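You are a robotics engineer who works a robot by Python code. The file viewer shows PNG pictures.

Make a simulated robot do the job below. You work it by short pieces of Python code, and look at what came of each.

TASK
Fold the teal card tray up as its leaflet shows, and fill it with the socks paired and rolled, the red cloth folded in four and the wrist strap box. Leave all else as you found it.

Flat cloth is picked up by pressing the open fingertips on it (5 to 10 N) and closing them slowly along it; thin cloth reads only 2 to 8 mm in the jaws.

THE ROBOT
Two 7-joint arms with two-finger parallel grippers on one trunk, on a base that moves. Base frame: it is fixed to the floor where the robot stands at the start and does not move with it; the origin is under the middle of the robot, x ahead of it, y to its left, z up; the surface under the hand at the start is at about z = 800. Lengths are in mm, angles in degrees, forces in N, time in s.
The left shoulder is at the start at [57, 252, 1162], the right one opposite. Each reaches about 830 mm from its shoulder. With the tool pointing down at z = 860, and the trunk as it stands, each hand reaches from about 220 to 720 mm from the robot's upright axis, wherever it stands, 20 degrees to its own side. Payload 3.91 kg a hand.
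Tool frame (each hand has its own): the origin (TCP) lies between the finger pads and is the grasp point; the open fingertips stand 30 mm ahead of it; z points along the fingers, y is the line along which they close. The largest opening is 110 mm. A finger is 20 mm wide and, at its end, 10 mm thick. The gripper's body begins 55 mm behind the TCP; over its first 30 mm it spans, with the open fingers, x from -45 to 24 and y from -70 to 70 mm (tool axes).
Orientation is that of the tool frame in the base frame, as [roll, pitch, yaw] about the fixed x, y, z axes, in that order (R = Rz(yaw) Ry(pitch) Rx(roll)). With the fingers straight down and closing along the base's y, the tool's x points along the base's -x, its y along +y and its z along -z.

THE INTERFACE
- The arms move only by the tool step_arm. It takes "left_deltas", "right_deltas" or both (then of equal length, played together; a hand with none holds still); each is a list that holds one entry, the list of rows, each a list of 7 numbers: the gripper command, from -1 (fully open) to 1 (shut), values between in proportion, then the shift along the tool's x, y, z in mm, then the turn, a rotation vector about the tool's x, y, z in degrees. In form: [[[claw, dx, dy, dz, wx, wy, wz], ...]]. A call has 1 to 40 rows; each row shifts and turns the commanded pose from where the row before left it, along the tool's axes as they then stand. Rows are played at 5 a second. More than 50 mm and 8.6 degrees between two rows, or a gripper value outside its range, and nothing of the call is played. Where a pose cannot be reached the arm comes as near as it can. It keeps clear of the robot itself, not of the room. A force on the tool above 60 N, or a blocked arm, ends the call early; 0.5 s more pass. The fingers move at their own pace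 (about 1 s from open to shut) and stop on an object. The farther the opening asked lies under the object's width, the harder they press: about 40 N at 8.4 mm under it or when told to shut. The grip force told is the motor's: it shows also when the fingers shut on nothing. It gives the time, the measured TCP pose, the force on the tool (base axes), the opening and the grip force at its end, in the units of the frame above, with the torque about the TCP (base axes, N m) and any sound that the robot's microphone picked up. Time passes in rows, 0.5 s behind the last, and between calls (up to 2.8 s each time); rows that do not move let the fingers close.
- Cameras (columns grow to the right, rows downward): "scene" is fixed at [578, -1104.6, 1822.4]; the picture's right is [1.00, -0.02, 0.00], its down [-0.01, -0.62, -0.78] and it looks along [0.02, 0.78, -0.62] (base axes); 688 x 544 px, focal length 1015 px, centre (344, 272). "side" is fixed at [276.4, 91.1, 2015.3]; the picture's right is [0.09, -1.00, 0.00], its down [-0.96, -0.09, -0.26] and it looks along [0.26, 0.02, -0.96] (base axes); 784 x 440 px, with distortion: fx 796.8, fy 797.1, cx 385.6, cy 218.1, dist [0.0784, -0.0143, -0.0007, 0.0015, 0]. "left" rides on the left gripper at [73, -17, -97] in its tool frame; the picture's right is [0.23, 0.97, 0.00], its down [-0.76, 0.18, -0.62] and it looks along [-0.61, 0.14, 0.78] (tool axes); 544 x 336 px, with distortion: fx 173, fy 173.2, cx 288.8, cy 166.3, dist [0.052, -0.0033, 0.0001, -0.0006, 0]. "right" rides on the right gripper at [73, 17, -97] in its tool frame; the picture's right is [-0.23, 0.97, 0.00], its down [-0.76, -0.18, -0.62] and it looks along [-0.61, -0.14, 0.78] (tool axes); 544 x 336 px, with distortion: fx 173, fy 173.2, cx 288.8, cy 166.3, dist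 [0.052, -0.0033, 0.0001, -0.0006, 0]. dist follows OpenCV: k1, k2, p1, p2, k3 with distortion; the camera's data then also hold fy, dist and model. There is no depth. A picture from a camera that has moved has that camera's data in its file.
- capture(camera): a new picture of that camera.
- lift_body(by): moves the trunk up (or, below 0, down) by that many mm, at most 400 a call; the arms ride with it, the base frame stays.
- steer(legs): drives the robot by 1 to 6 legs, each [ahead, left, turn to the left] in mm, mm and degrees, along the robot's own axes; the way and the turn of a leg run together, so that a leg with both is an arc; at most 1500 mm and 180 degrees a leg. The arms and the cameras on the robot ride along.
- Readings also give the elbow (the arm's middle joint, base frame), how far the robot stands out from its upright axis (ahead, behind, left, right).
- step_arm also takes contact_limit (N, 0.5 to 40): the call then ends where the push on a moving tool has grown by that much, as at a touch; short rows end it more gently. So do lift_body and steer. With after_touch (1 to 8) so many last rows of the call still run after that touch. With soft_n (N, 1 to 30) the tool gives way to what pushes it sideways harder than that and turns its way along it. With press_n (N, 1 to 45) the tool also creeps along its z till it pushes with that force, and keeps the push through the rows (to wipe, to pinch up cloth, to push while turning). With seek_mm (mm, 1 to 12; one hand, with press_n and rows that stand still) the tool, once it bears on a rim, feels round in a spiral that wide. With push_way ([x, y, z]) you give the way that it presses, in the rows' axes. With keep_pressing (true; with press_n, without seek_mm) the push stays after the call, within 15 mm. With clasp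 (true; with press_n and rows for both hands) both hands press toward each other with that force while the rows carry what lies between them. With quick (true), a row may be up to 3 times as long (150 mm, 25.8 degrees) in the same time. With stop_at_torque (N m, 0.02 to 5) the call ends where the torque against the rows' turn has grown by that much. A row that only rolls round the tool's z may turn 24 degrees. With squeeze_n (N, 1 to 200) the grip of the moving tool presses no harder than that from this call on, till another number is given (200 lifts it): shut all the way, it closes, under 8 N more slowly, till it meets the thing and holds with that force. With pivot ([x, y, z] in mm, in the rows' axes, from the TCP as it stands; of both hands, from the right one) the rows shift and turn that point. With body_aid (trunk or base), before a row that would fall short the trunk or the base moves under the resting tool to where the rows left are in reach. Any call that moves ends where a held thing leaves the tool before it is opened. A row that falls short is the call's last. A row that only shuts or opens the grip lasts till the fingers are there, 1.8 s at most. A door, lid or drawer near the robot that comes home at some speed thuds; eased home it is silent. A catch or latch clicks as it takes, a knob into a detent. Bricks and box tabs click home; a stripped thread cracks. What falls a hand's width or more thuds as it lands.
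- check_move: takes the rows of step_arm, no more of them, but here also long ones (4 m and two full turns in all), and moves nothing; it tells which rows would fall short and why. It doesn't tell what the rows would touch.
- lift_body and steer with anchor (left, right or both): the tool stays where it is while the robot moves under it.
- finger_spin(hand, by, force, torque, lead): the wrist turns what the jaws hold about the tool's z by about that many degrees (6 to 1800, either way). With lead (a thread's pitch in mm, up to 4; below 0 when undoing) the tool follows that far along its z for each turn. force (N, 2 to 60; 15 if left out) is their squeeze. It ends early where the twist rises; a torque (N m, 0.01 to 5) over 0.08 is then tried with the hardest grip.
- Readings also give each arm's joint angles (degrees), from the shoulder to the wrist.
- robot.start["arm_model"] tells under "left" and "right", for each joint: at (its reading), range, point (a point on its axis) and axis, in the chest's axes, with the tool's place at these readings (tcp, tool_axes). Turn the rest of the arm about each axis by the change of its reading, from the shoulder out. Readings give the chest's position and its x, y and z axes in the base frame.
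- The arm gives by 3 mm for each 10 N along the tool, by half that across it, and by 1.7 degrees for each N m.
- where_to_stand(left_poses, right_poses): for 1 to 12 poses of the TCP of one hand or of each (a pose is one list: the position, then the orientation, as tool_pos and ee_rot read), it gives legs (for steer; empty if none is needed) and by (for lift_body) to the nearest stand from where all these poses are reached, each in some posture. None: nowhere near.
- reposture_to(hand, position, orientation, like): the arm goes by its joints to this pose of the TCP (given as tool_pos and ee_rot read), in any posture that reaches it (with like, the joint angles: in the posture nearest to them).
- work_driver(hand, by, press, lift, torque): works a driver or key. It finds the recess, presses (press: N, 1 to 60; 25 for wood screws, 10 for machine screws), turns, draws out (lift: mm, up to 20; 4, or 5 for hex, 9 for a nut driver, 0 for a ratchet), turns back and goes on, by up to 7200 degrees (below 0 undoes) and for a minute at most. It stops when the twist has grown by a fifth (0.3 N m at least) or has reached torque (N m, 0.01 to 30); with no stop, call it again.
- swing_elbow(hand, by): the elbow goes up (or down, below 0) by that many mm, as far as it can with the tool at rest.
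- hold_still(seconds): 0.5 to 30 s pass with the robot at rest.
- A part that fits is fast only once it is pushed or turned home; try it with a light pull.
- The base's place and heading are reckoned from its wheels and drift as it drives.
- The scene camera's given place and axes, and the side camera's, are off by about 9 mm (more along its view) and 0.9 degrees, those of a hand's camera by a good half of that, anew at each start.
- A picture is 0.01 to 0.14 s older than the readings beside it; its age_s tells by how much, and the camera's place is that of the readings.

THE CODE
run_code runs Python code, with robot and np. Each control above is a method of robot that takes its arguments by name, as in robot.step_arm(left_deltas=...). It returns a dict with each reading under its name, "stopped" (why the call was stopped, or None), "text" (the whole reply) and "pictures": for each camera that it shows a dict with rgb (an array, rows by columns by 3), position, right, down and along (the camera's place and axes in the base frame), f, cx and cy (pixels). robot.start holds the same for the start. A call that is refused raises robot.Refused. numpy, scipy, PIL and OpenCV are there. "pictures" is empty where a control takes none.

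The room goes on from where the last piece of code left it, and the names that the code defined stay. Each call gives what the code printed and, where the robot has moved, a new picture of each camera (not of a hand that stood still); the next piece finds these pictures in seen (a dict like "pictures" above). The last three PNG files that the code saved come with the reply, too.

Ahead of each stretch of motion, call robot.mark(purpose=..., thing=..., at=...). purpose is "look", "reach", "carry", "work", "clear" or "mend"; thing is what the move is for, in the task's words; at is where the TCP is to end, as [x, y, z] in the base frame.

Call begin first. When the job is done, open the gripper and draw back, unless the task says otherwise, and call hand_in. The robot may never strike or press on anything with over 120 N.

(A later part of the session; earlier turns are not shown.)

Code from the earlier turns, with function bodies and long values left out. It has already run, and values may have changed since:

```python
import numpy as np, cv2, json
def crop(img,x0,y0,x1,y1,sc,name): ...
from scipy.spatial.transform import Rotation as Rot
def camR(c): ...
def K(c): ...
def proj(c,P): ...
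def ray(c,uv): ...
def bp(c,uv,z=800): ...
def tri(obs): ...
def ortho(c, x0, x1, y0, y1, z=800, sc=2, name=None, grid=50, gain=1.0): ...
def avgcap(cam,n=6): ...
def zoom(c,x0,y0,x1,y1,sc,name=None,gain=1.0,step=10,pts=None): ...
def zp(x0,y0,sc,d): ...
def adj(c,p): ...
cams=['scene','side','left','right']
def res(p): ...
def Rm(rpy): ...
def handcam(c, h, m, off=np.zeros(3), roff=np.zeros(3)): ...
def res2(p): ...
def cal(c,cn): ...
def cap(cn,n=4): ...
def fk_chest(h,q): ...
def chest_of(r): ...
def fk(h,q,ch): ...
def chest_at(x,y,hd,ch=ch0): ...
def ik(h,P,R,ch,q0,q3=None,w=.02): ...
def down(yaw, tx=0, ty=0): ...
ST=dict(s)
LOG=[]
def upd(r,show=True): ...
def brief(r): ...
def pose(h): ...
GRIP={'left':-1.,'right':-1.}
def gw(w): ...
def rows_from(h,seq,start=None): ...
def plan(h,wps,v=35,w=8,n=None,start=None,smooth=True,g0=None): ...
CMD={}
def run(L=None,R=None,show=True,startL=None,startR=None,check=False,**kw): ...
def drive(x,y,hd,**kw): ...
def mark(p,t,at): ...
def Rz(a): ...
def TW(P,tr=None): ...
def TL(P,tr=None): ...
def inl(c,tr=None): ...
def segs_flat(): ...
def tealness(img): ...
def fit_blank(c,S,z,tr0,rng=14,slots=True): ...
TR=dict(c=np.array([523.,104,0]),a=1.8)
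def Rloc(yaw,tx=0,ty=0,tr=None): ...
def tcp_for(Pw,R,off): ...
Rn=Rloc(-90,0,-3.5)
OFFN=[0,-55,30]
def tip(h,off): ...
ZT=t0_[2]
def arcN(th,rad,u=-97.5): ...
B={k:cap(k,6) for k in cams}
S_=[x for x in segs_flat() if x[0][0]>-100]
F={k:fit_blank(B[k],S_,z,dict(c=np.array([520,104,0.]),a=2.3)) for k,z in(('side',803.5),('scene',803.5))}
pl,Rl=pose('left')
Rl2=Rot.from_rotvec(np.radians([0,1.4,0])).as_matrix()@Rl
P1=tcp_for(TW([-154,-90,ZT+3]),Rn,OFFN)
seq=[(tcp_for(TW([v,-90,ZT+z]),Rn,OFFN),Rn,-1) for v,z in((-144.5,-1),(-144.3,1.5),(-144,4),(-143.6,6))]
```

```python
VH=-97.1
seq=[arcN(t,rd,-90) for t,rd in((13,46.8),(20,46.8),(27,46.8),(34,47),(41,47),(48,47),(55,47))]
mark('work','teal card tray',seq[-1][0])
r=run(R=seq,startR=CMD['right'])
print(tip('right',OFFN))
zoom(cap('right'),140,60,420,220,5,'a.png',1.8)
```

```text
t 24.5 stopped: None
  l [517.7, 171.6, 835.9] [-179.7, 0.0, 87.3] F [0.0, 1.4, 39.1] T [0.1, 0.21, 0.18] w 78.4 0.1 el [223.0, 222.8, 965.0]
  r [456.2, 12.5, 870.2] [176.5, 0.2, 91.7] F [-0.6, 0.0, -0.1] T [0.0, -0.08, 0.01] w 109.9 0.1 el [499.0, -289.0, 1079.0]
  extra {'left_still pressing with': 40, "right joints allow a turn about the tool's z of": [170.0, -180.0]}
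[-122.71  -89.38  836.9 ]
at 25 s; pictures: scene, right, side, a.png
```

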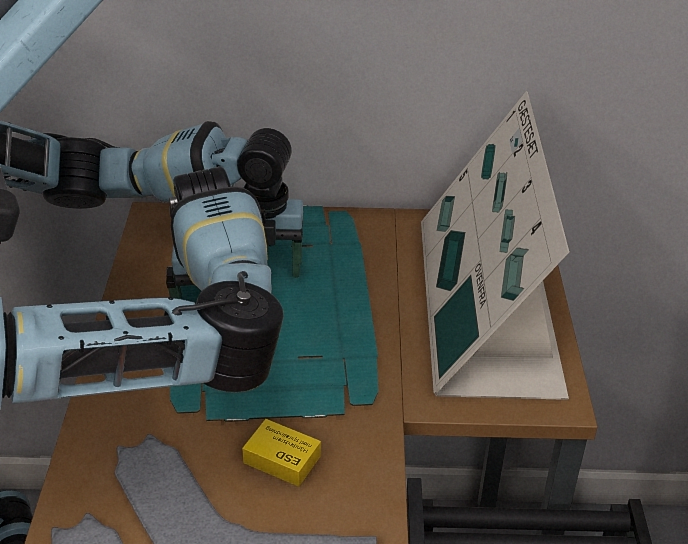

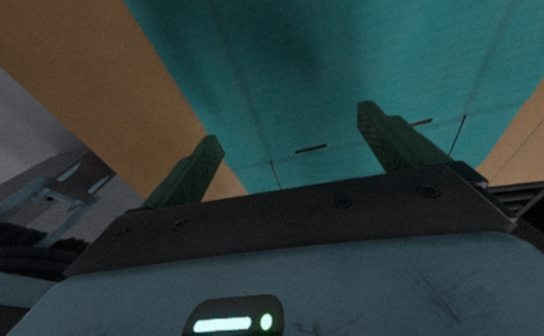

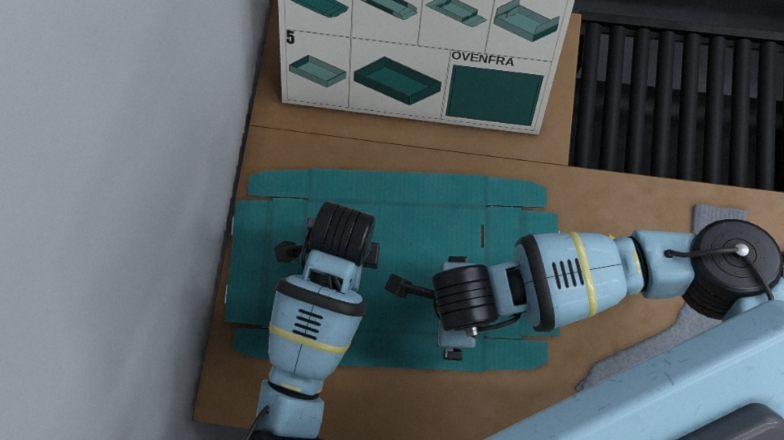

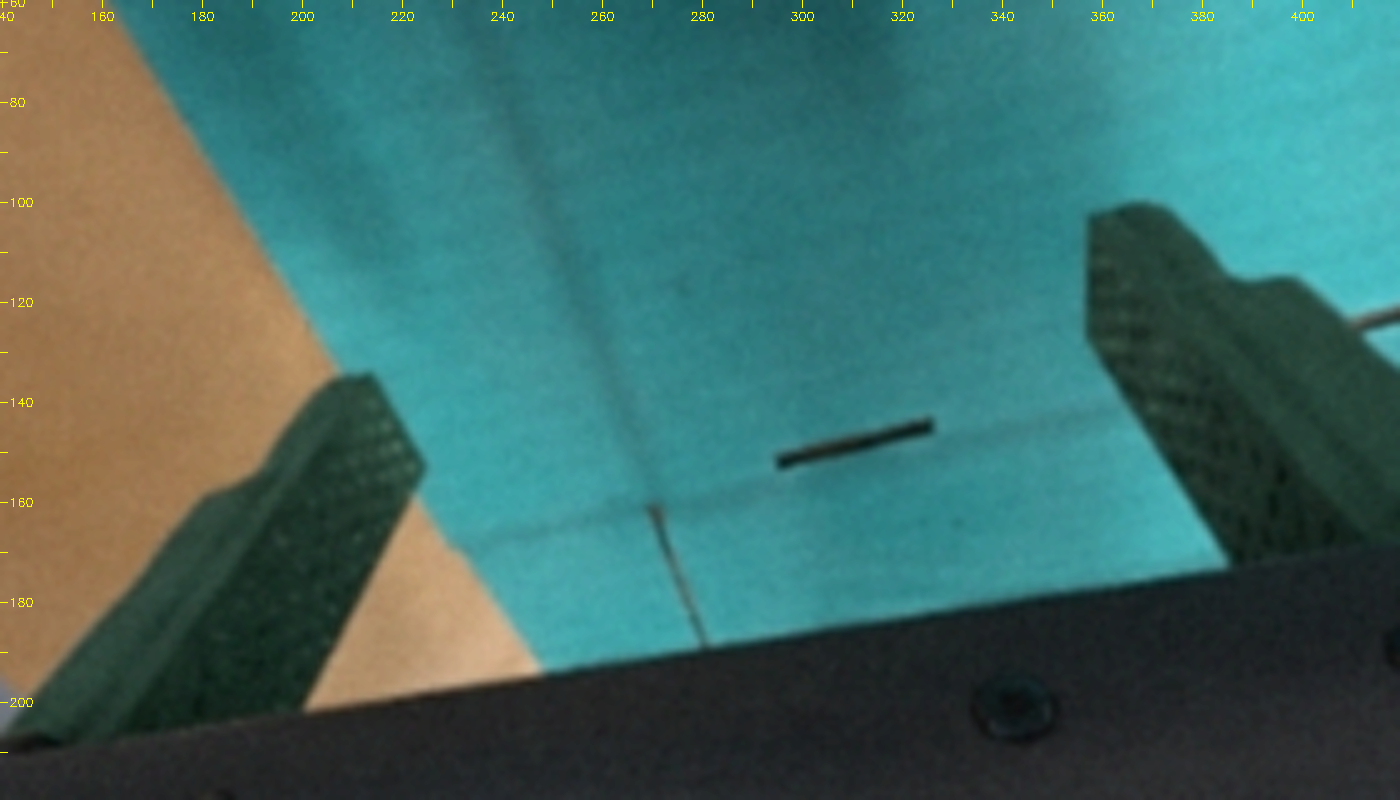

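```python
B={k:cap(k,6) for k in cams}
F={k:fit_blank(B[k],S_,z,dict(c=np.array([520,104,0.]),a=2.6)) for k,z in(('side',803.5),('scene',803.5))}
ortho(inl(B['right'],TR),-180,120,-280,0,801.5,3.5,'b.png',grid=10,gain=1.5)
ortho(inl(B['left'],TR),-180,180,-100,200,806.5,3.,'a.png',grid=10,gain=1.8)
zoom(B['scene'],150,370,380,430,6,'c.png',1.7)
```

```text
n 85 nu 31 rms 0.24 [521.6  105.14   0.  ] 2.9
n 85 nu 31 rms 0.32 [521.57 103.88   0.  ] 2.97
at 25 s; pictures: b.png, a.png, c.png
```

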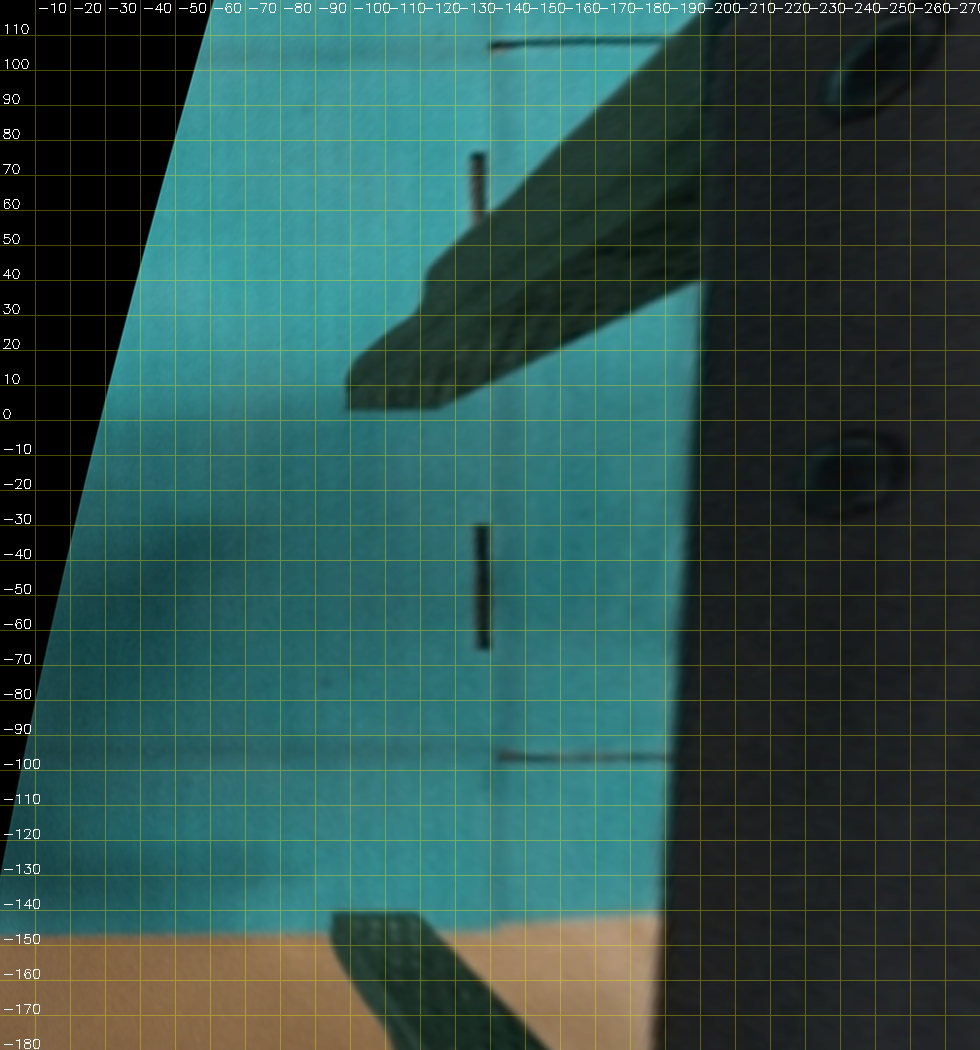

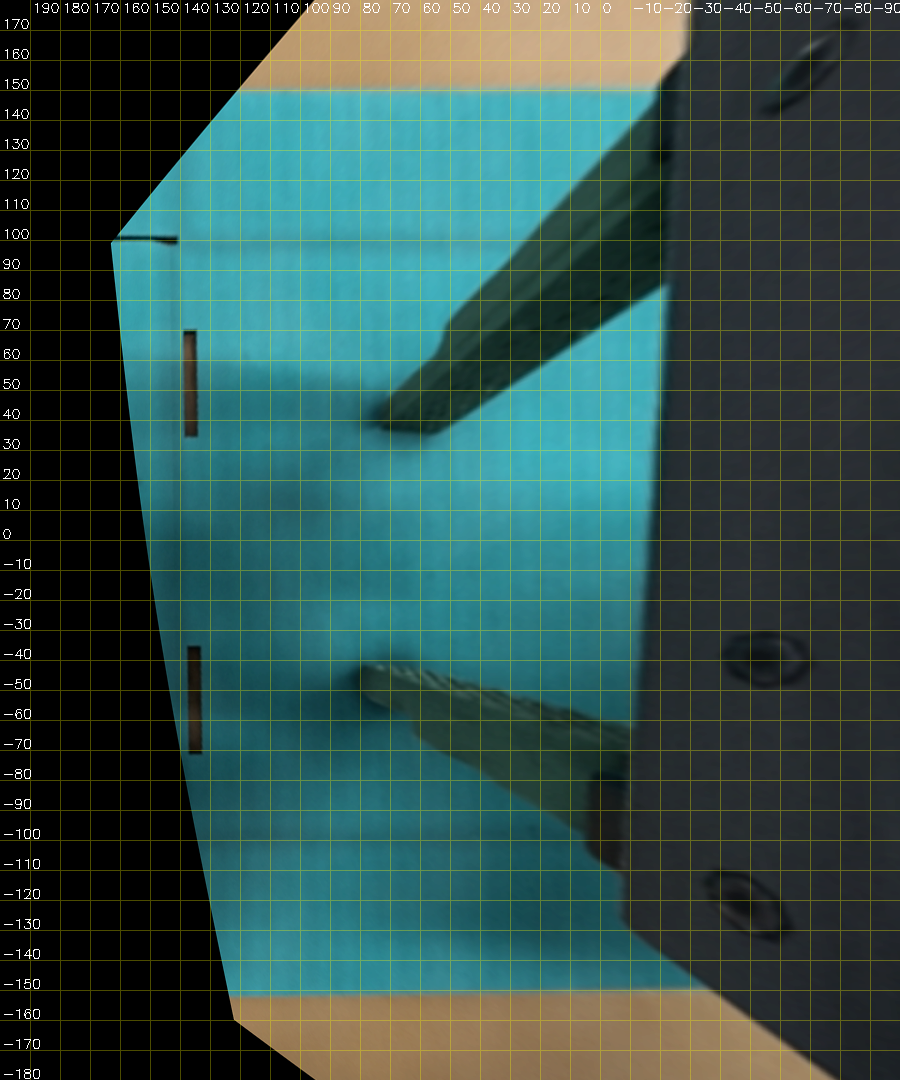

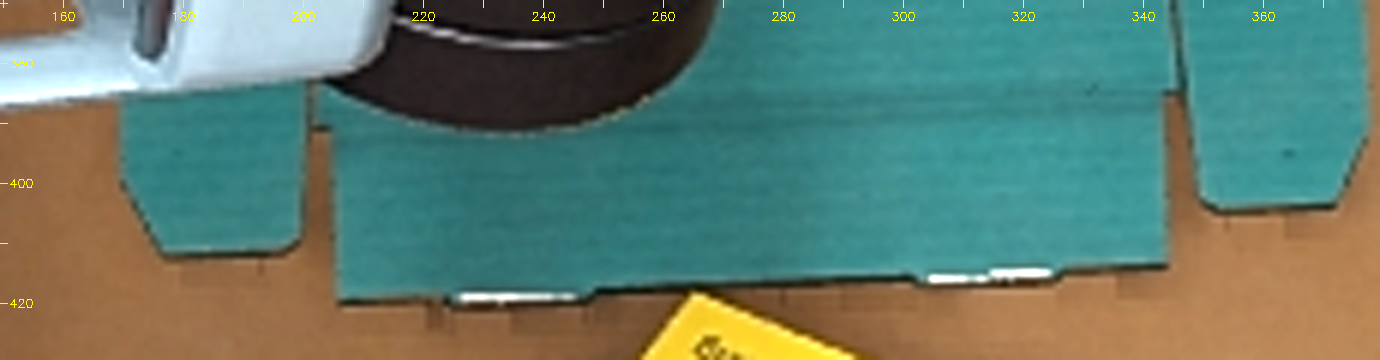

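```python
TR=dict(c=np.array([525.2,105.,0]),a=2.9)
pl,Rl=pose('left')
RH=Rloc(-90,0,0.7); RH=Rz(TR['a'])@Rot.from_rotvec(np.radians([-22,0,0])).as_matrix()@down(-90,0,.7)
OFFH=[9.5,0,30]
PH=tcp_for(TW([-1.5,0,807.5]),RH,OFFH)
L=plan('left',[(pl+[0,0,12],Rl,None),(PH+[0,0,10],RH,gw(100)),(PH+[0,0,1],RH,None)],v=20,w=6)
def Rpush(side,lean=3.5,roll=0,yaw=0):
    # side -1: near wall, +1: far wall. lean: outward; roll: toward -u; yaw>0: the +u corner of the pad leads
    return Rz(TR['a'])@Rot.from_rotvec(np.radians([0,side*lean,0])).as_matrix()@Rz(side*yaw)@Rot.from_rotvec(np.radians([roll,0,0])).as_matrix()@down(-90)
OA=[9.5,-55,30]
R0=Rpush(-1,3.5,0,2.5)
for R_ in (R0,Rpush(-1,3.5,22,2.5)):
    t=tcp_for(TW([-152.5,-68,ZT]),R_,OA); print(TL(t+R_@np.array(OA)),TL(t+R_@np.array([-9.5,-55,30])),TL(t+R_@np.array([0,55,30])),TL(t+R_@np.array([0,0,-190])))
P1=tcp_for(TW([-158,-70,ZT+4]),R0,OA)
Rr=plan('right',[(P1+[0,0,12],R0,-1),(P1,R0,-1)],n=len(L))
print(len(L),run(L,Rr,check=True))
```

```text
[-152.5   -68.    798.49] [-153.33  -86.98  798.44] [-43.22 -82.29 805.17] [-111.5   -79.89 1021.41]
[-152.5   -68.    798.49] [-152.83  -85.6   791.34] [-42.98 -81.6  801.62] [-113.86 -161.53 1001.65]
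5 every row is in reach
at 25 s; pictures: scene, side
```

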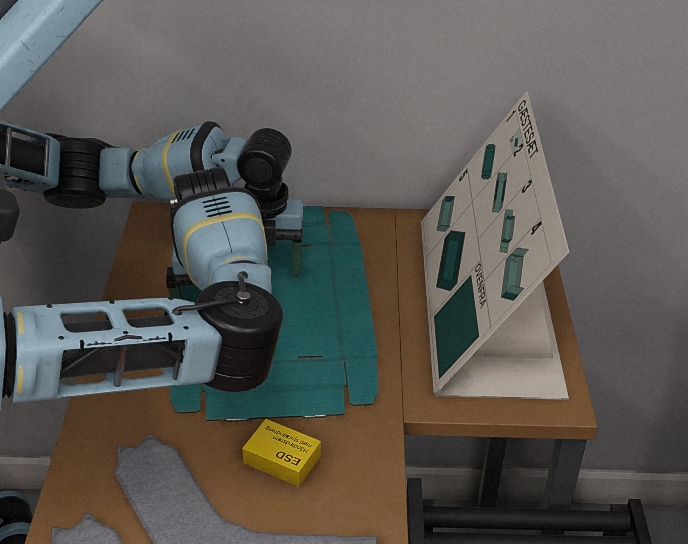

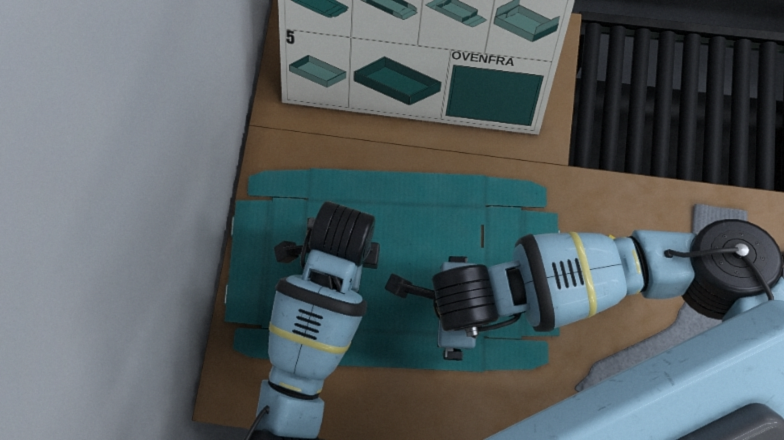

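```python
mark('mend','teal card tray',PH)
r=run(plan('left',[(pl+[0,0,14],Rl,None),(pl+[0,-12,26],Rl,None)],v=14),plan('right',[(P1+[0,0,25],R0,-1)],n=2))
L=plan('left',[(PH+[0,0,10],RH,gw(100)),(PH+[0,0,1.5],RH,None)],v=20,w=6)
Rr=plan('right',[(P1,R0,-1)],n=len(L))
r=run(L,Rr)
def hold(h,n,rows=5):
    p_,R_=pose(h); kw={'L' if h=='left' else 'R':[(p_,R_,GRIP[h])]*rows}
    return run(**kw,press_n=n,keep_pressing=True,push_way=[float(x) for x in R_.T@np.array([0,0,-1.])])
mark('work','teal card tray',PH)
r=hold('left',44,6)
```

```text
t 26.1 stopped: None
  l [515.6, 160.1, 839.9] [-178.8, 0.3, 87.0] F [0.0, 0.5, -0.4] T [-0.06, 0.0, 0.01] w 78.9 0.0 el [223.9, 220.1, 963.0]
  r [423.8, 18.0, 860.9] [176.5, 0.2, 90.7] F [-0.3, -0.1, 0.2] T [0.01, -0.03, 0.01] w 109.9 0.0 el [492.1, -279.0, 1069.9]
  extra {"left joints allow a turn about the tool's z of": [100.0, -40.0], "right joints allow a turn about the tool's z of": [170.0, -190.0]}
t 28.4 stopped: None
  l [523.5, 107.7, 839.9] [-179.1, 21.8, 93.0] F [0.3, 0.5, -0.2] T [-0.06, 0.02, -0.01] w 101.0 0.1 el [223.0, 196.1, 944.9]
  r [423.7, 17.9, 835.8] [176.4, -0.2, 90.1] F [-0.1, -0.1, 0.2] T [0.01, -0.01, 0.01] w 109.9 0.0 el [488.8, -279.9, 1057.0]
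  extra {"left joints allow a turn about the tool's z of": [100.0, -80.0], "right joints allow a turn about the tool's z of": [170.0, -190.0]}
t 29.8 stopped: None
  l [523.8, 107.7, 836.7] [-179.6, 22.2, 92.8] F [-6.6, 0.5, 46.0] T [-0.14, 0.52, 0.13] w 100.7 0.2 el [223.0, 196.0, 946.0]
  r [421.5, 16.8, 836.6] [176.3, -0.3, 90.1] F [-0.2, 0.2, 0.2] T [-0.03, -0.03, 0.0] w 109.9 0.1 el [488.0, -279.9, 1057.2]
  extra {'left_mean force': [-3.11, 0.76, 24.99], 'left_still pressing with': 44, 'right_mean force': [-0.12, 0.1, 0.12], "left joints allow a turn about the tool's z of": [100.0, -60.0]}
at 30 s; pictures: scene, right, left, side
```

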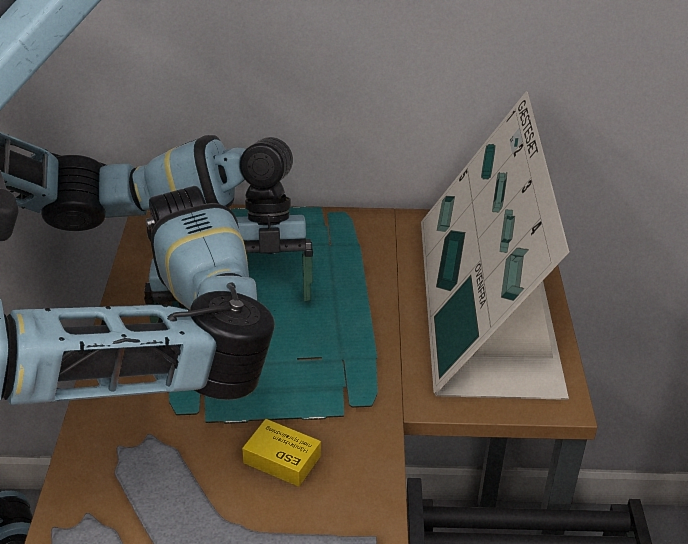

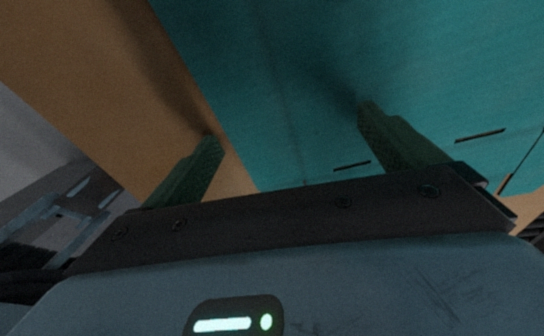

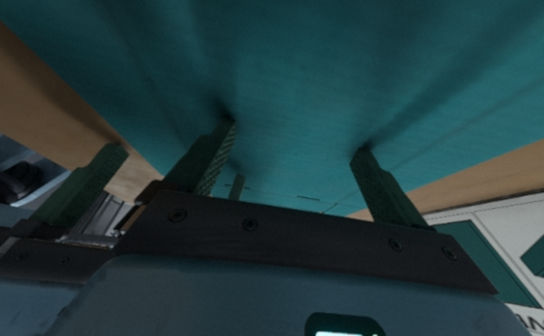

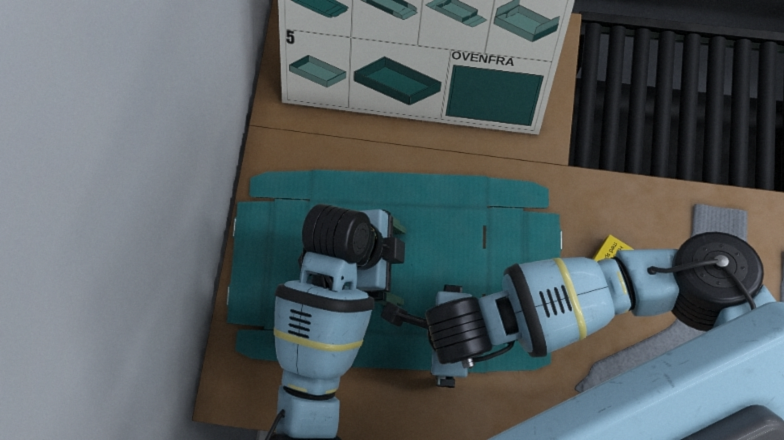

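```python
print(P1)
f=fit_blank(cap('side'),S_,803.5,dict(c=np.array([521,103,0.]),a=2.9))
TR=dict(c=f['c']+[3.6,0,0],a=f['a'])
CMD['right']=(np.array([423.7,17.9,835.8]),Rm([176.4,-0.2,90.1]))
def padA(side,v,z,lean=3.5,roll=0,yaw=2.5,u=-68):
    R_=Rpush(side,lean,roll,yaw); return (tcp_for(TW([v,u,z]),R_,[9.5,side*55,30]),R_,-1)
seq=[padA(-1,-157,ZT+.5),padA(-1,-155,ZT-1),padA(-1,-152,ZT-1.5),padA(-1,-148.5,ZT-2),padA(-1,-144.5,ZT-2)]
seq+=[padA(-1,-144.3,ZT+z,roll=ro) for z,ro in((1,0),(3,2),(5,6),(7,10),(8.5,14),(10,18),(11,22))]
print(run(R=seq,startR=CMD['right'],check=True))
mark('work','teal card tray',seq[-1][0])
r=run(R=seq,startR=CMD['right'])
print(tip('right',OA),tip('right',[-9.5,-55,30]))
zoom(cap('right'),140,60,420,220,5,'a.png',1.8)
```

```text
[424.08  17.88 835.76]
n 86 nu 32 rms 0.27 [520.16 101.77   0.  ] 3.03
every row is in reach
t 33.3 stopped: None
  l [524.2, 107.7, 836.7] [-179.6, 22.2, 92.8] F [-6.0, 0.8, 42.8] T [-0.15, 0.45, 0.14] w 100.7 0.0 el [223.0, 196.0, 946.0]
  r [437.3, 6.3, 837.3] [176.2, -22.5, 92.0] F [-0.3, 0.2, 0.0] T [-0.03, -0.01, -0.03] w 109.9 0.0 el [502.3, -365.2, 1032.9]
  extra {'left_still pressing with': 44, "right joints allow a turn about the tool's z of": [190.0, -240.0]}
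[-143.87  -68.2   809.91] [-144.19  -85.75  802.64]
at 33 s; pictures: scene, right, side, a.png
```

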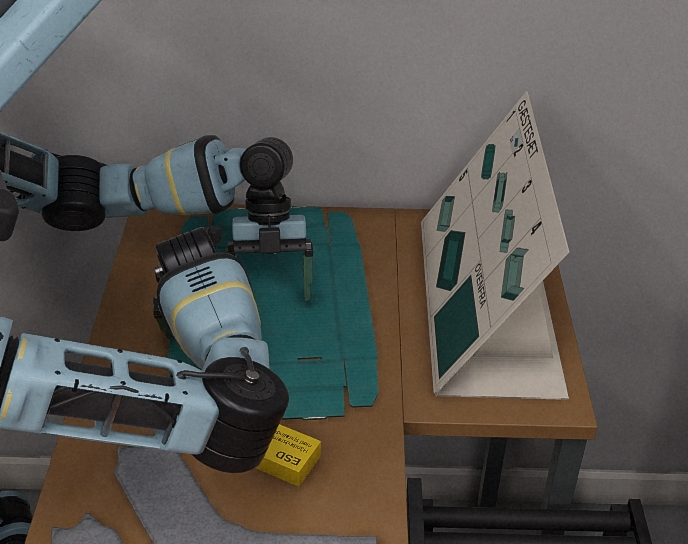

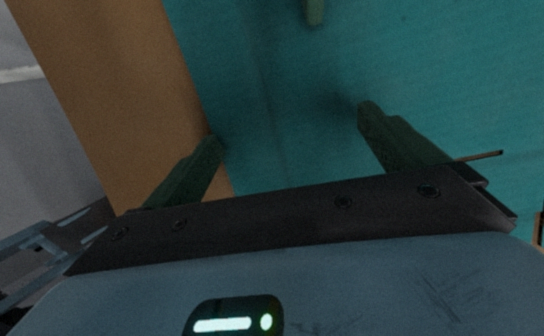

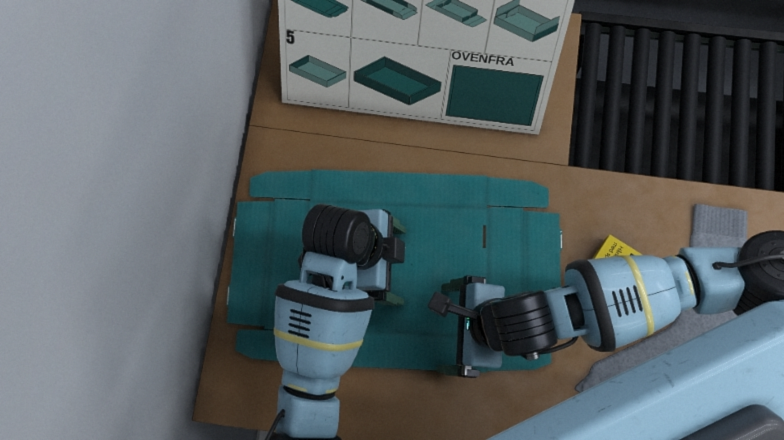

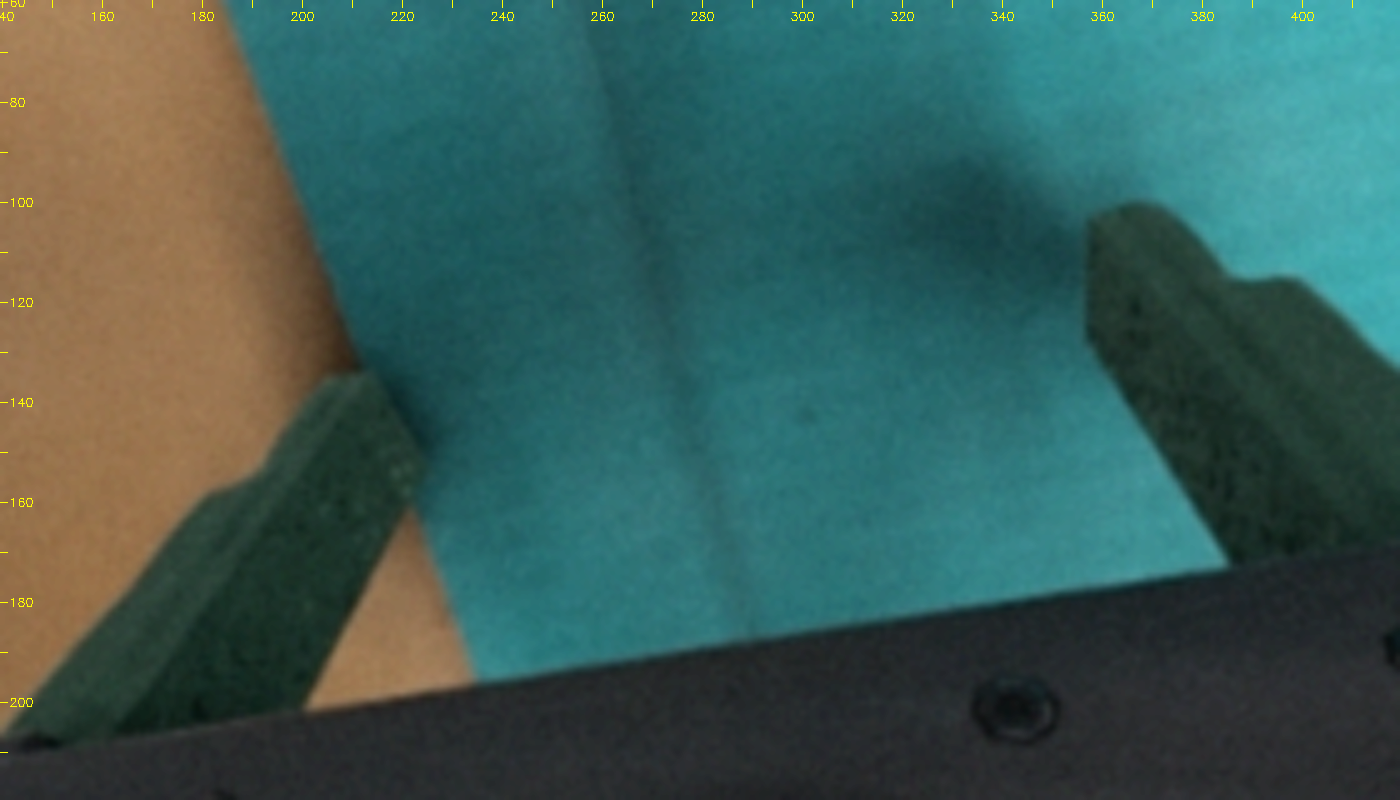

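```python
f=fit_blank(cap('side'),S_,803.5,dict(c=np.array([521,102,0.]),a=3))
TR=dict(c=f['c']+[3.6,0,0],a=f['a'])
def state(side,off,tag='',vh=100.5,z0=None):
    t=tip('right',off); Fw=np.array(ST['right_wrist_force'])@Rz(TR['a']); z0=ZT if z0 is None else z0
    th=np.arctan2(t[2]-z0,side*t[0]-vh); fh=side*Fw[0]; fz=-Fw[2]
    N=fh*np.cos(th)-fz*np.sin(th); Ft=fh*np.sin(th)+fz*np.cos(th)
    print(f'{tag} tip {t} th {np.degrees(th):.1f} r {np.hypot(t[2]-z0,side*t[0]-vh):.1f} fh {fh:.1f} fz {fz:.1f} fu {Fw[1]:.1f} N {N:.1f} Ft {Ft:.1f}',ST['stopped'],ST['right_torque'],ST['left_wrist_force'])
    return N,Ft,fh
Y=9
seq=[padA(-1,-150,ZT+13,2.5,16,4),padA(-1,-157,ZT+9,2.5,9,6),padA(-1,-158,ZT+3,2.5,2,Y),padA(-1,-156,ZT-.5,2.3,-2,Y),padA(-1,-154,ZT-3,2.3,-2,Y),padA(-1,-150,ZT-3.5,2.3,-2,Y),padA(-1,-146,ZT-3.5,2.3,-2,Y)]
mark('mend','teal card tray',seq[-1][0])
r=run(R=seq,startR=CMD['right'],show=False); state(-1,OA,'push')
mark('work','teal card tray',seq[-1][0]+[0,0,9])
r=run(R=[padA(-1,-145.5,ZT+z,2.5,-1,Y) for z in(0,2.5)],startR=CMD['right'],show=False); N,Ft,fh=state(-1,OA,'lift1')
if N>4:
    r=run(R=[padA(-1,-145.2,ZT+z,2.5,0,Y) for z in(4,5.5)],startR=CMD['right'],show=False); N,Ft,fh=state(-1,OA,'lift2')
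zoom(cap('right'),180,110,260,180,12,'a.png',2.2)
```

```text
n 90 nu 36 rms 0.25 [520.58 101.82   0.  ] 3.1
push tip [-152.45  -67.58  797.61] th -1.0 r 52.0 fh 11.9 fz -4.0 fu 0.3 N 11.8 Ft -4.2 None [-0.01, 0.22, 0.09] [-1.3, 0.6, 41.0]
lift1 tip [-147.62  -67.61  798.25] th -0.3 r 47.1 fh 0.4 fz 0.3 fu -0.1 N 0.4 Ft 0.3 stopped in row 2 (left hand): the force on the tool passed its limit at 90 N (the readings are from after the stop); the commanded pose is now the measured one [0.0, -0.04, 0.02] [0.7, 0.1, 1.0]
at 36 s; hardest force stop 90 N; pictures: scene, right, left, side, a.png
```

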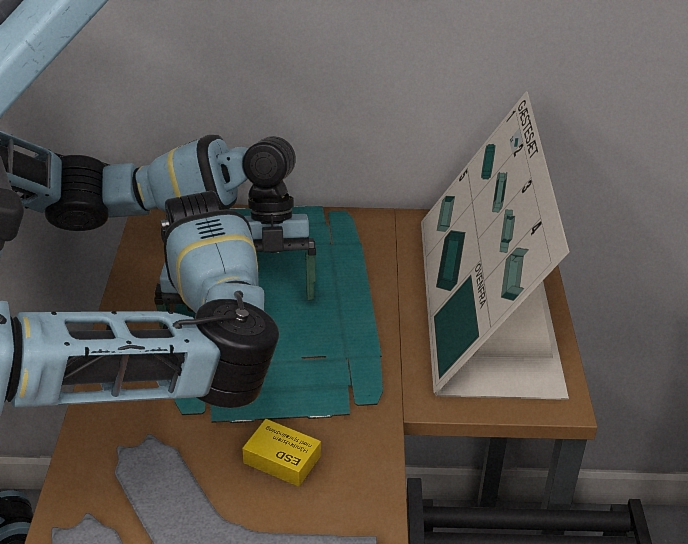

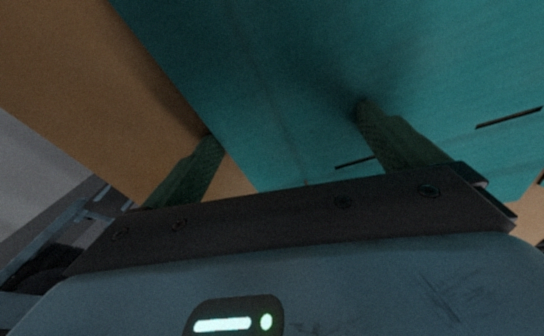

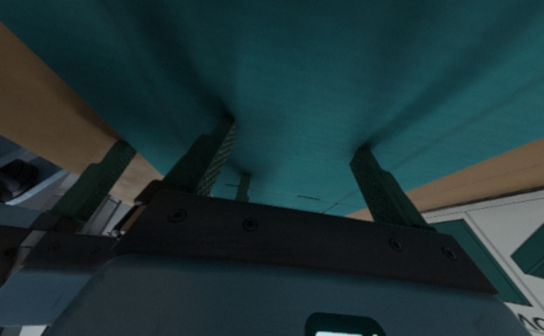

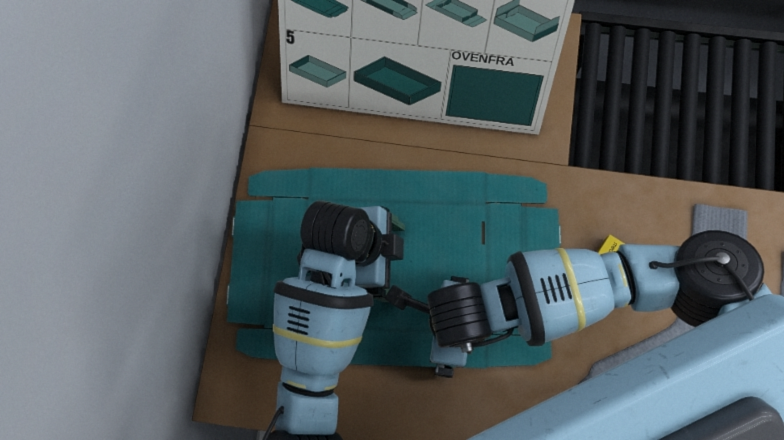

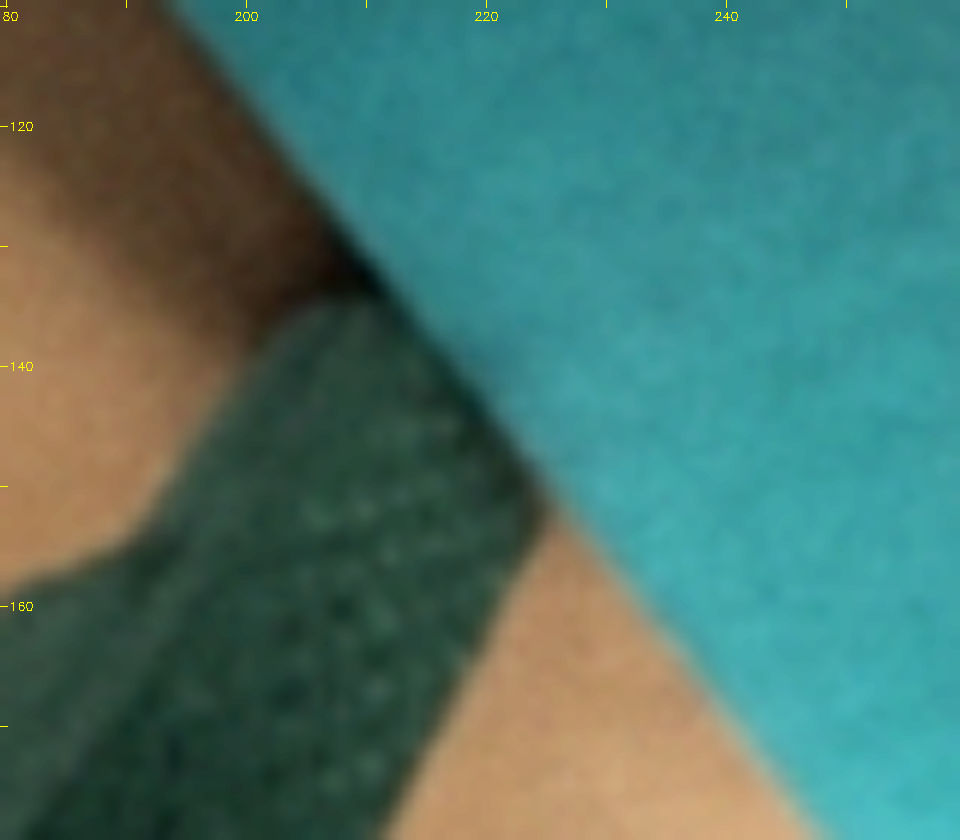

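```python
print(LOG[-2]);print(LOG[-1])
B={k:cap(k,6) for k in cams}
F={k:fit_blank(B[k],S_,z,dict(c=np.array([524,103,0.]),a=3.2)) for k,z in(('side',803.5),('scene',803.5))}
zoom(B['side'],330,220,500,390,7,'a.png',2.0)
zoom(B['left'],0,90,280,336,4.5,'b.png',2.2)
pr,Rr_=pose('right'); pl,Rl=pose('left')
print('right cam in left tool frame',Rl.T@(B['right']['position']-pl))
```

```text
time_s: 34.8
left_tool_pos: [524.2, 107.7, 836.7]
left_ee_rot: [-179.6, 22.2, 92.8]
left_wrist_force: [-1.3, 0.6, 41.0]
left_still pressing with: 44
left_torque: [-0.17, 0.57, 0.09]
left_gripper_width: 100.7
left_gripper_force: 0.1
left_joint angles: [69.2, 9.5, -32.1, 71.7, 52.5, -103.0, -75.7]
left_elbow: [224.0, 195.0, 946.0]
right_tool_pos: [428.8, 12.4, 829.2]
right_ee_rot: [178.6, 1.6, 84.6]
right_wrist_force: [-11.9, -0.3, 4.0]
right_torque: [-0.01, 0.22, 0.09]
right_gripper_width: 109.9
right_gripper_force: 0.3
right_joint angles: [94.7, 4.8, -91.9, 87.8, -109.9, 87.8, 21.7]
right_elbow: [486.1, -282.0, 1049.9]
right joints allow a turn about the tool's z of: [170.0, -190.0]
trunk travel left (down, up): [-424.0, 91.0]
robot x, y, heading: [49.2, -191.8, 22.2]
stands out: [630.0, 280.0, 370.0, 320.0]
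chest position: [80.0, -177.8, 1170.8]
chest axes: [[0.8458, 0.3452, -0.4067], [-0.3779, 0.9259, 0.0], [0.3766, 0.1537, 0.9135]]
time_s: 35.8
left_tool_pos: [528.3, 109.1, 837.5]
left_ee_rot: [-179.6, 22.3, 93.2]
left_wrist_force: [0.7, 0.1, 1.0]
left_torque: [0.0, 0.05, 0.0]
left_gripper_width: 100.7
left_gripper_force: 0.1
left_joint angles: [69.3, 9.6, -31.9, 72.1, 52.5, -103.1, -75.2]
left_elbow: [225.0, 195.9, 946.0]
right_tool_pos: [433.5, 12.3, 829.9]
right_ee_rot: [178.4, 0.8, 84.7]
right_wrist_force: [-0.4, -0.1, -0.3]
right_torque: [0.0, -0.04, 0.02]
right_gripper_width: 109.9
right_gripper_force: 0.1
right_joint angles: [94.9, 5.5, -91.7, 89.0, -110.4, 87.5, 21.9]
right_elbow: [489.2, -286.0, 1049.9]
right joints allow a turn about the tool's z of: [170.0, -190.0]
trunk travel left (down, up): [-424.0, 91.0]
robot x, y, heading: [49.6, -191.7, 22.2]
stands out: [640.0, 280.0, 370.0, 320.0]
chest position: [84.4, -176.2, 1170.3]
chest axes: [[0.8441, 0.3442, -0.4111], [-0.3776, 0.926, 0.0], [0.3807, 0.1552, 0.9116]]
stops so far: 1, the hardest at 90 N
stopped in row 2 (left hand): the force on the tool passed its limit at 90 N (the readings are from after the stop); the commanded pose is now the measured one
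n 84 nu 30 rms 0.29 [524.9  103.23   0.  ] 3.76
n 84 nu 30 rms 0.34 [524.85 102.1    0.  ] 3.83
right cam in left tool frame [-61.28 -74.57 -66.5 ]
at 36 s; pictures: a.png, b.png
```

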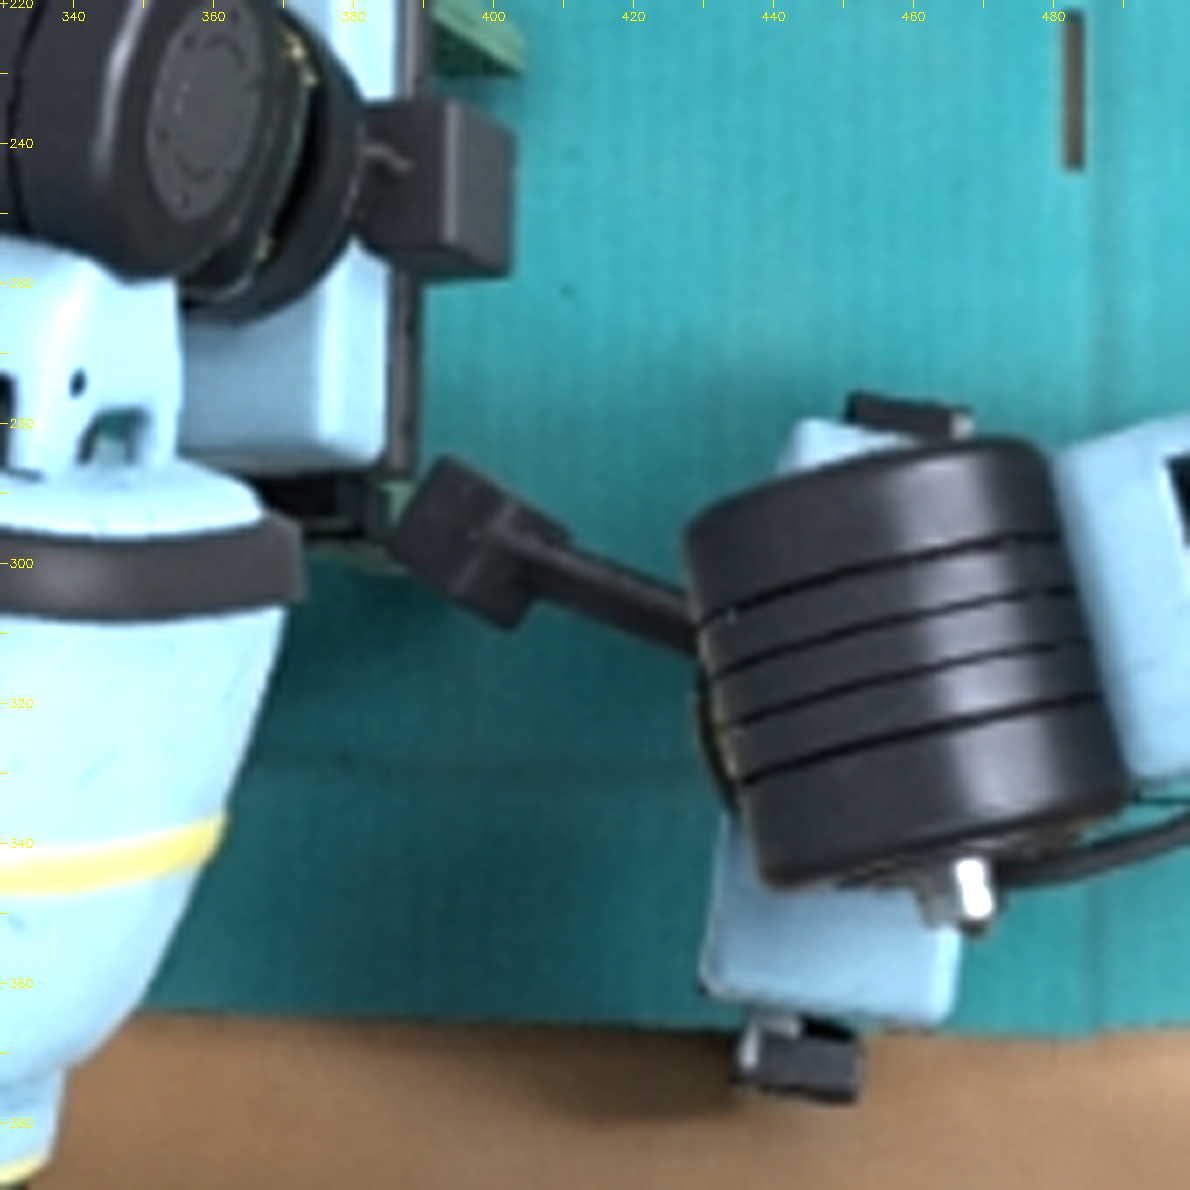

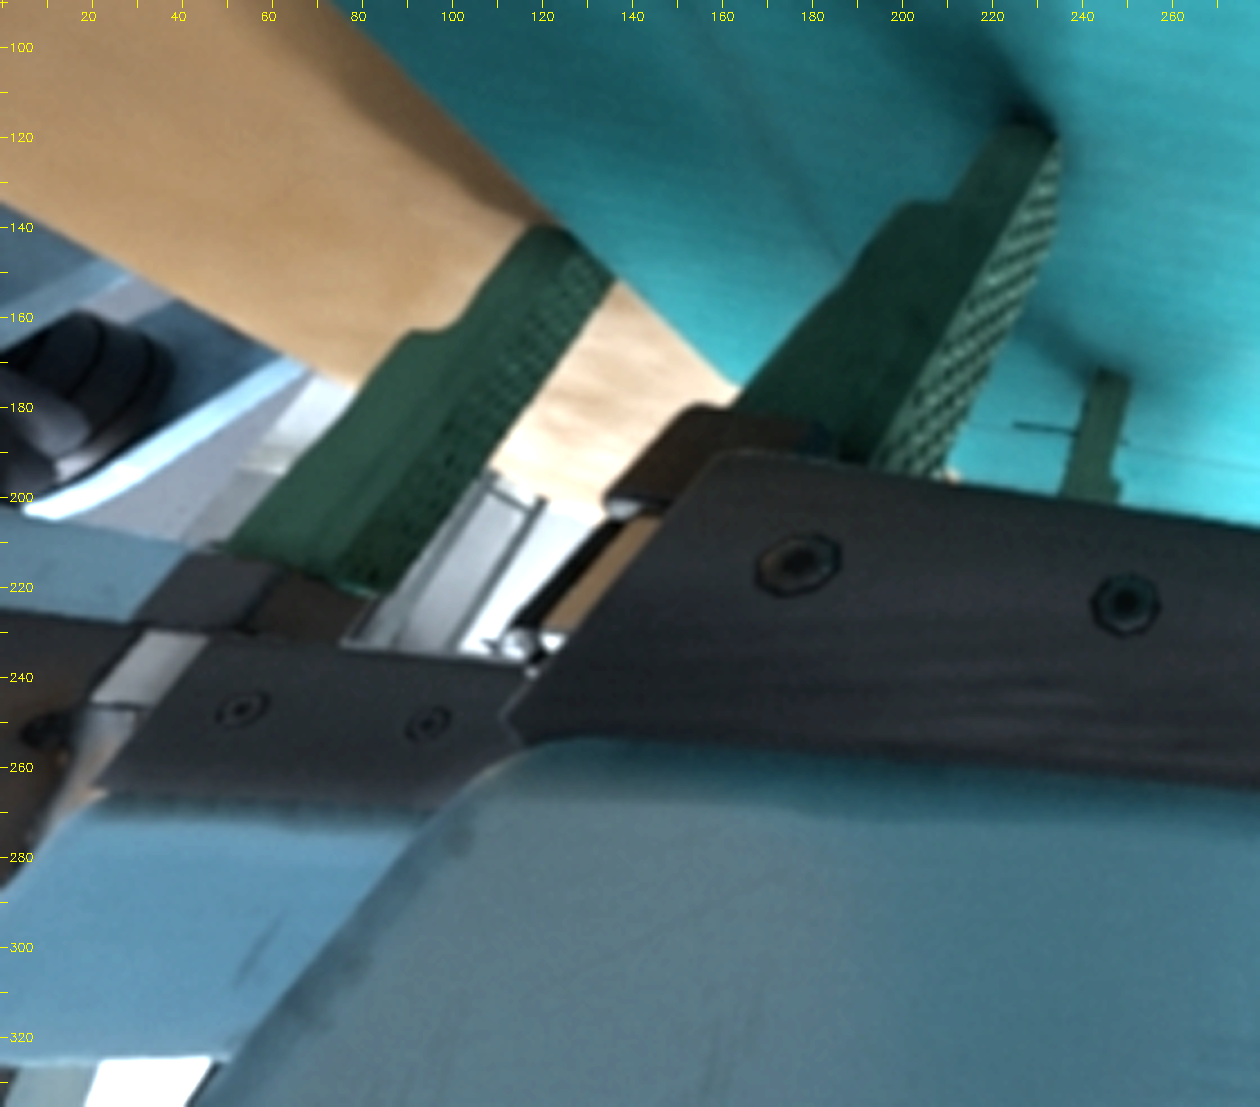

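```python
qL=np.array(ST['left_joint angles']);qR=np.array(ST['right_joint angles'])
T3=dict(c=np.array([387.,103,0]),a=-2.3)
TRs=TR; TR=T3
for st in[(49.5,-191.7,22.2),(0,-200,22.2),(-30,-200,22.2)]:
    ch=chest_at(*st); print(st)
    RH=Rz(TR['a'])@Rot.from_rotvec(np.radians([-22,0,0])).as_matrix()@down(-90,0,.7)
    for q3 in(-30,-50,-70):
        q,e,el=ik('left',tcp_for(TW([0,0,807]),RH,OFFH),RH,ch,qL,q3); print(' L',q,round(e,1),el)
    for nm,(P,R_,g) in dict(near=padA(-1,-152,785,22,10,0),over=padA(-1,-75,835,0,20,0),far=padA(1,152,800,3,0,0),far2=padA(1,150,810,15,10,0)).items():
        q,e,el=ik('right',P,R_,ch,qR); print(' R',nm,q,round(e,1),el,fk('right',q,ch)[2][5])
TR=TRs
```

```text
(49.5, -191.7, 22.2)
 L [  51.65   24.    -30.    106.99   60.3  -110.09  -67.07] 0.0 [113.19 238.51 898.91]
 L [ 64.    36.77 -49.98 106.99  73.81 -93.66 -60.  ] 0.0 [117.02 303.96 959.07]
 L [ 78.57  43.25 -69.97 106.98  82.95 -80.12 -57.21] 0.0 [ 129.58  337.94 1017.97]
 R near [  90.58  -10.79 -104.27  107.29 -135.86  100.47   52.31] 0.0 [ 431.63 -209.22 1026.47] [ 201.01   -5.25 1004.91]
 R over [  89.69   12.28  -88.85  111.43 -124.7    77.91   33.1 ] 0.0 [ 491.16 -327.78 1025.  ] [ 360.91  -48.3  1038.4 ]
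 R far [  95.34    5.5   -88.47   77.71 -105.36   85.38    6.92] 0.0 [ 489.76 -285.82 1054.76] [ 492.35   21.12 1022.53]
 R far2 [ 91.63  12.1  -80.14  80.05 -97.68  80.6    0.58] 0.0 [ 496.73 -324.85 1039.51] [ 534.7   -18.66 1031.86]
(0, -200, 22.2)
 L [  57.81   18.77  -30.     95.11   57.29 -110.01  -72.38] 0.0 [104.82 215.95 910.05]
 L [ 68.7   30.62 -49.98  95.1   72.97 -94.96 -65.26] 0.0 [105.58 277.64 962.98]
 L [ 81.89  36.98 -69.97  95.1   84.47 -81.6  -62.6 ] 0.0 [ 115.25  311.8  1019.62]
 R near [  92.82   -6.21 -102.41  104.61 -135.27   95.82   46.06] 0.0 [ 402.22 -237.12 1036.58] [ 201.01   -5.25 1004.9 ]
 R over [  91.51   14.03  -87.34  104.5  -120.39   74.33   24.92] 0.0 [ 448.46 -344.24 1035.97] [ 360.9   -48.31 1038.4 ]
 R far [  96.4     3.01  -87.05   65.31 -104.05   84.54   -3.1 ] 0.0 [ 436.57 -279.94 1061.38] [ 492.33   21.12 1022.53]
 R far2 [ 93.13   8.76 -78.22  66.76 -95.98  81.77  -9.49] 0.0 [ 444.72 -313.45 1047.85] [ 534.68  -18.66 1031.87]
(-30, -200, 22.2)
 L [  61.53   15.14  -30.     87.48   54.91 -109.42  -75.44] 0.0 [100.28 204.2  919.28]
 L [ 71.5   26.29 -49.98  87.47  71.84 -95.42 -68.28] 0.0 [100.12 262.91 967.  ]
 L [ 83.77  32.5  -69.97  87.47  84.82 -82.4  -65.6 ] 0.0 [ 108.44  296.78 1021.1 ]
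 R near [  93.9    -3.15 -101.5   103.45 -134.95   93.22   42.47] 0.0 [ 383.69 -251.27 1041.67] [ 201.     -5.25 1004.9 ]
 R over [  92.35   15.31  -86.49  100.67 -117.86   72.6    19.88] 0.0 [ 422.02 -350.81 1041.32] [ 360.89  -48.31 1038.4 ]
 R far [  97.02    1.49  -86.22   57.54 -103.36   84.04   -9.41] 0.0 [ 403.95 -271.47 1065.39] [ 492.32   21.12 1022.53]
 R far2 [ 94.18   6.69 -77.13  58.2  -95.15  82.51 -15.96] 0.0 [ 412.75 -301.32 1053.95] [ 534.67  -18.65 1031.87]
at 36 s; pictures: none, as the robot has not moved
```

```python
TR=dict(c=F['side']['c']+[3.6,0,0],a=F['side']['a'])
pr,Rr_=pose('right')
P,R_,g=padA(-1,-190,830,8,12,0)
mark('mend','teal card tray',P)
r=run(R=plan('right',[(pr+[-4,0,8],Rr_,None),(P,R_,None)],v=20),show=False)
loc=TL(pose('left')[0]); Rloc_l=Rz(-TR['a'])@pose('left')[1]
mark('carry','teal card tray',TW(loc,T3))
r=hold('left',16,4)
r=drive(-20,-191.7,22.2)
f=fit_blank(cap('side'),S_,803.5,dict(c=np.array([455,103,0.]),a=3.8))
```

```text
t 38.3 stopped: None
  l [527.8, 109.0, 837.1] [-179.6, 22.4, 93.1] F [0.1, 0.5, 16.3] T [-0.05, 0.22, 0.04] w 101.0 0.0 el [224.2, 196.1, 947.1]
  r [392.0, 10.0, 864.5] [171.9, -12.0, 95.1] F [-0.2, 0.1, 0.0] T [-0.03, -0.01, -0.01] w 109.9 0.0 el [500.0, -310.0, 1057.0]
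  extra {'left_mean force': [-0.72, 0.43, 13.6], 'left_still pressing with': 16, 'right_mean force': [-0.13, 0.12, 0.0], "left joints allow a turn about the tool's z of": [100.0, -270.0], 'stops so far': '1, the hardest at 90 N'}
t 39.6 stopped: None
  l [459.0, 109.4, 836.9] [-179.6, 22.5, 93.0] F [-2.6, 0.4, 16.6] T [-0.06, 0.18, 0.05] w 101.0 0.0 el [156.1, 195.9, 946.9]
  r [323.5, 10.2, 864.9] [171.8, -12.0, 95.1] F [-0.5, 0.1, 0.2] T [-0.04, -0.04, -0.02] w 109.9 0.1 el [432.0, -310.1, 1057.9]
  extra {'stops so far': '1, the hardest at 90 N'}
[-22.1, -192.2, 22.2] [14.3, -176.9, 1170.8]
n 102 nu 48 rms 0.32 [458.9  103.17   0.  ] 4.4
at 40 s; pictures: scene, right, left, side
```

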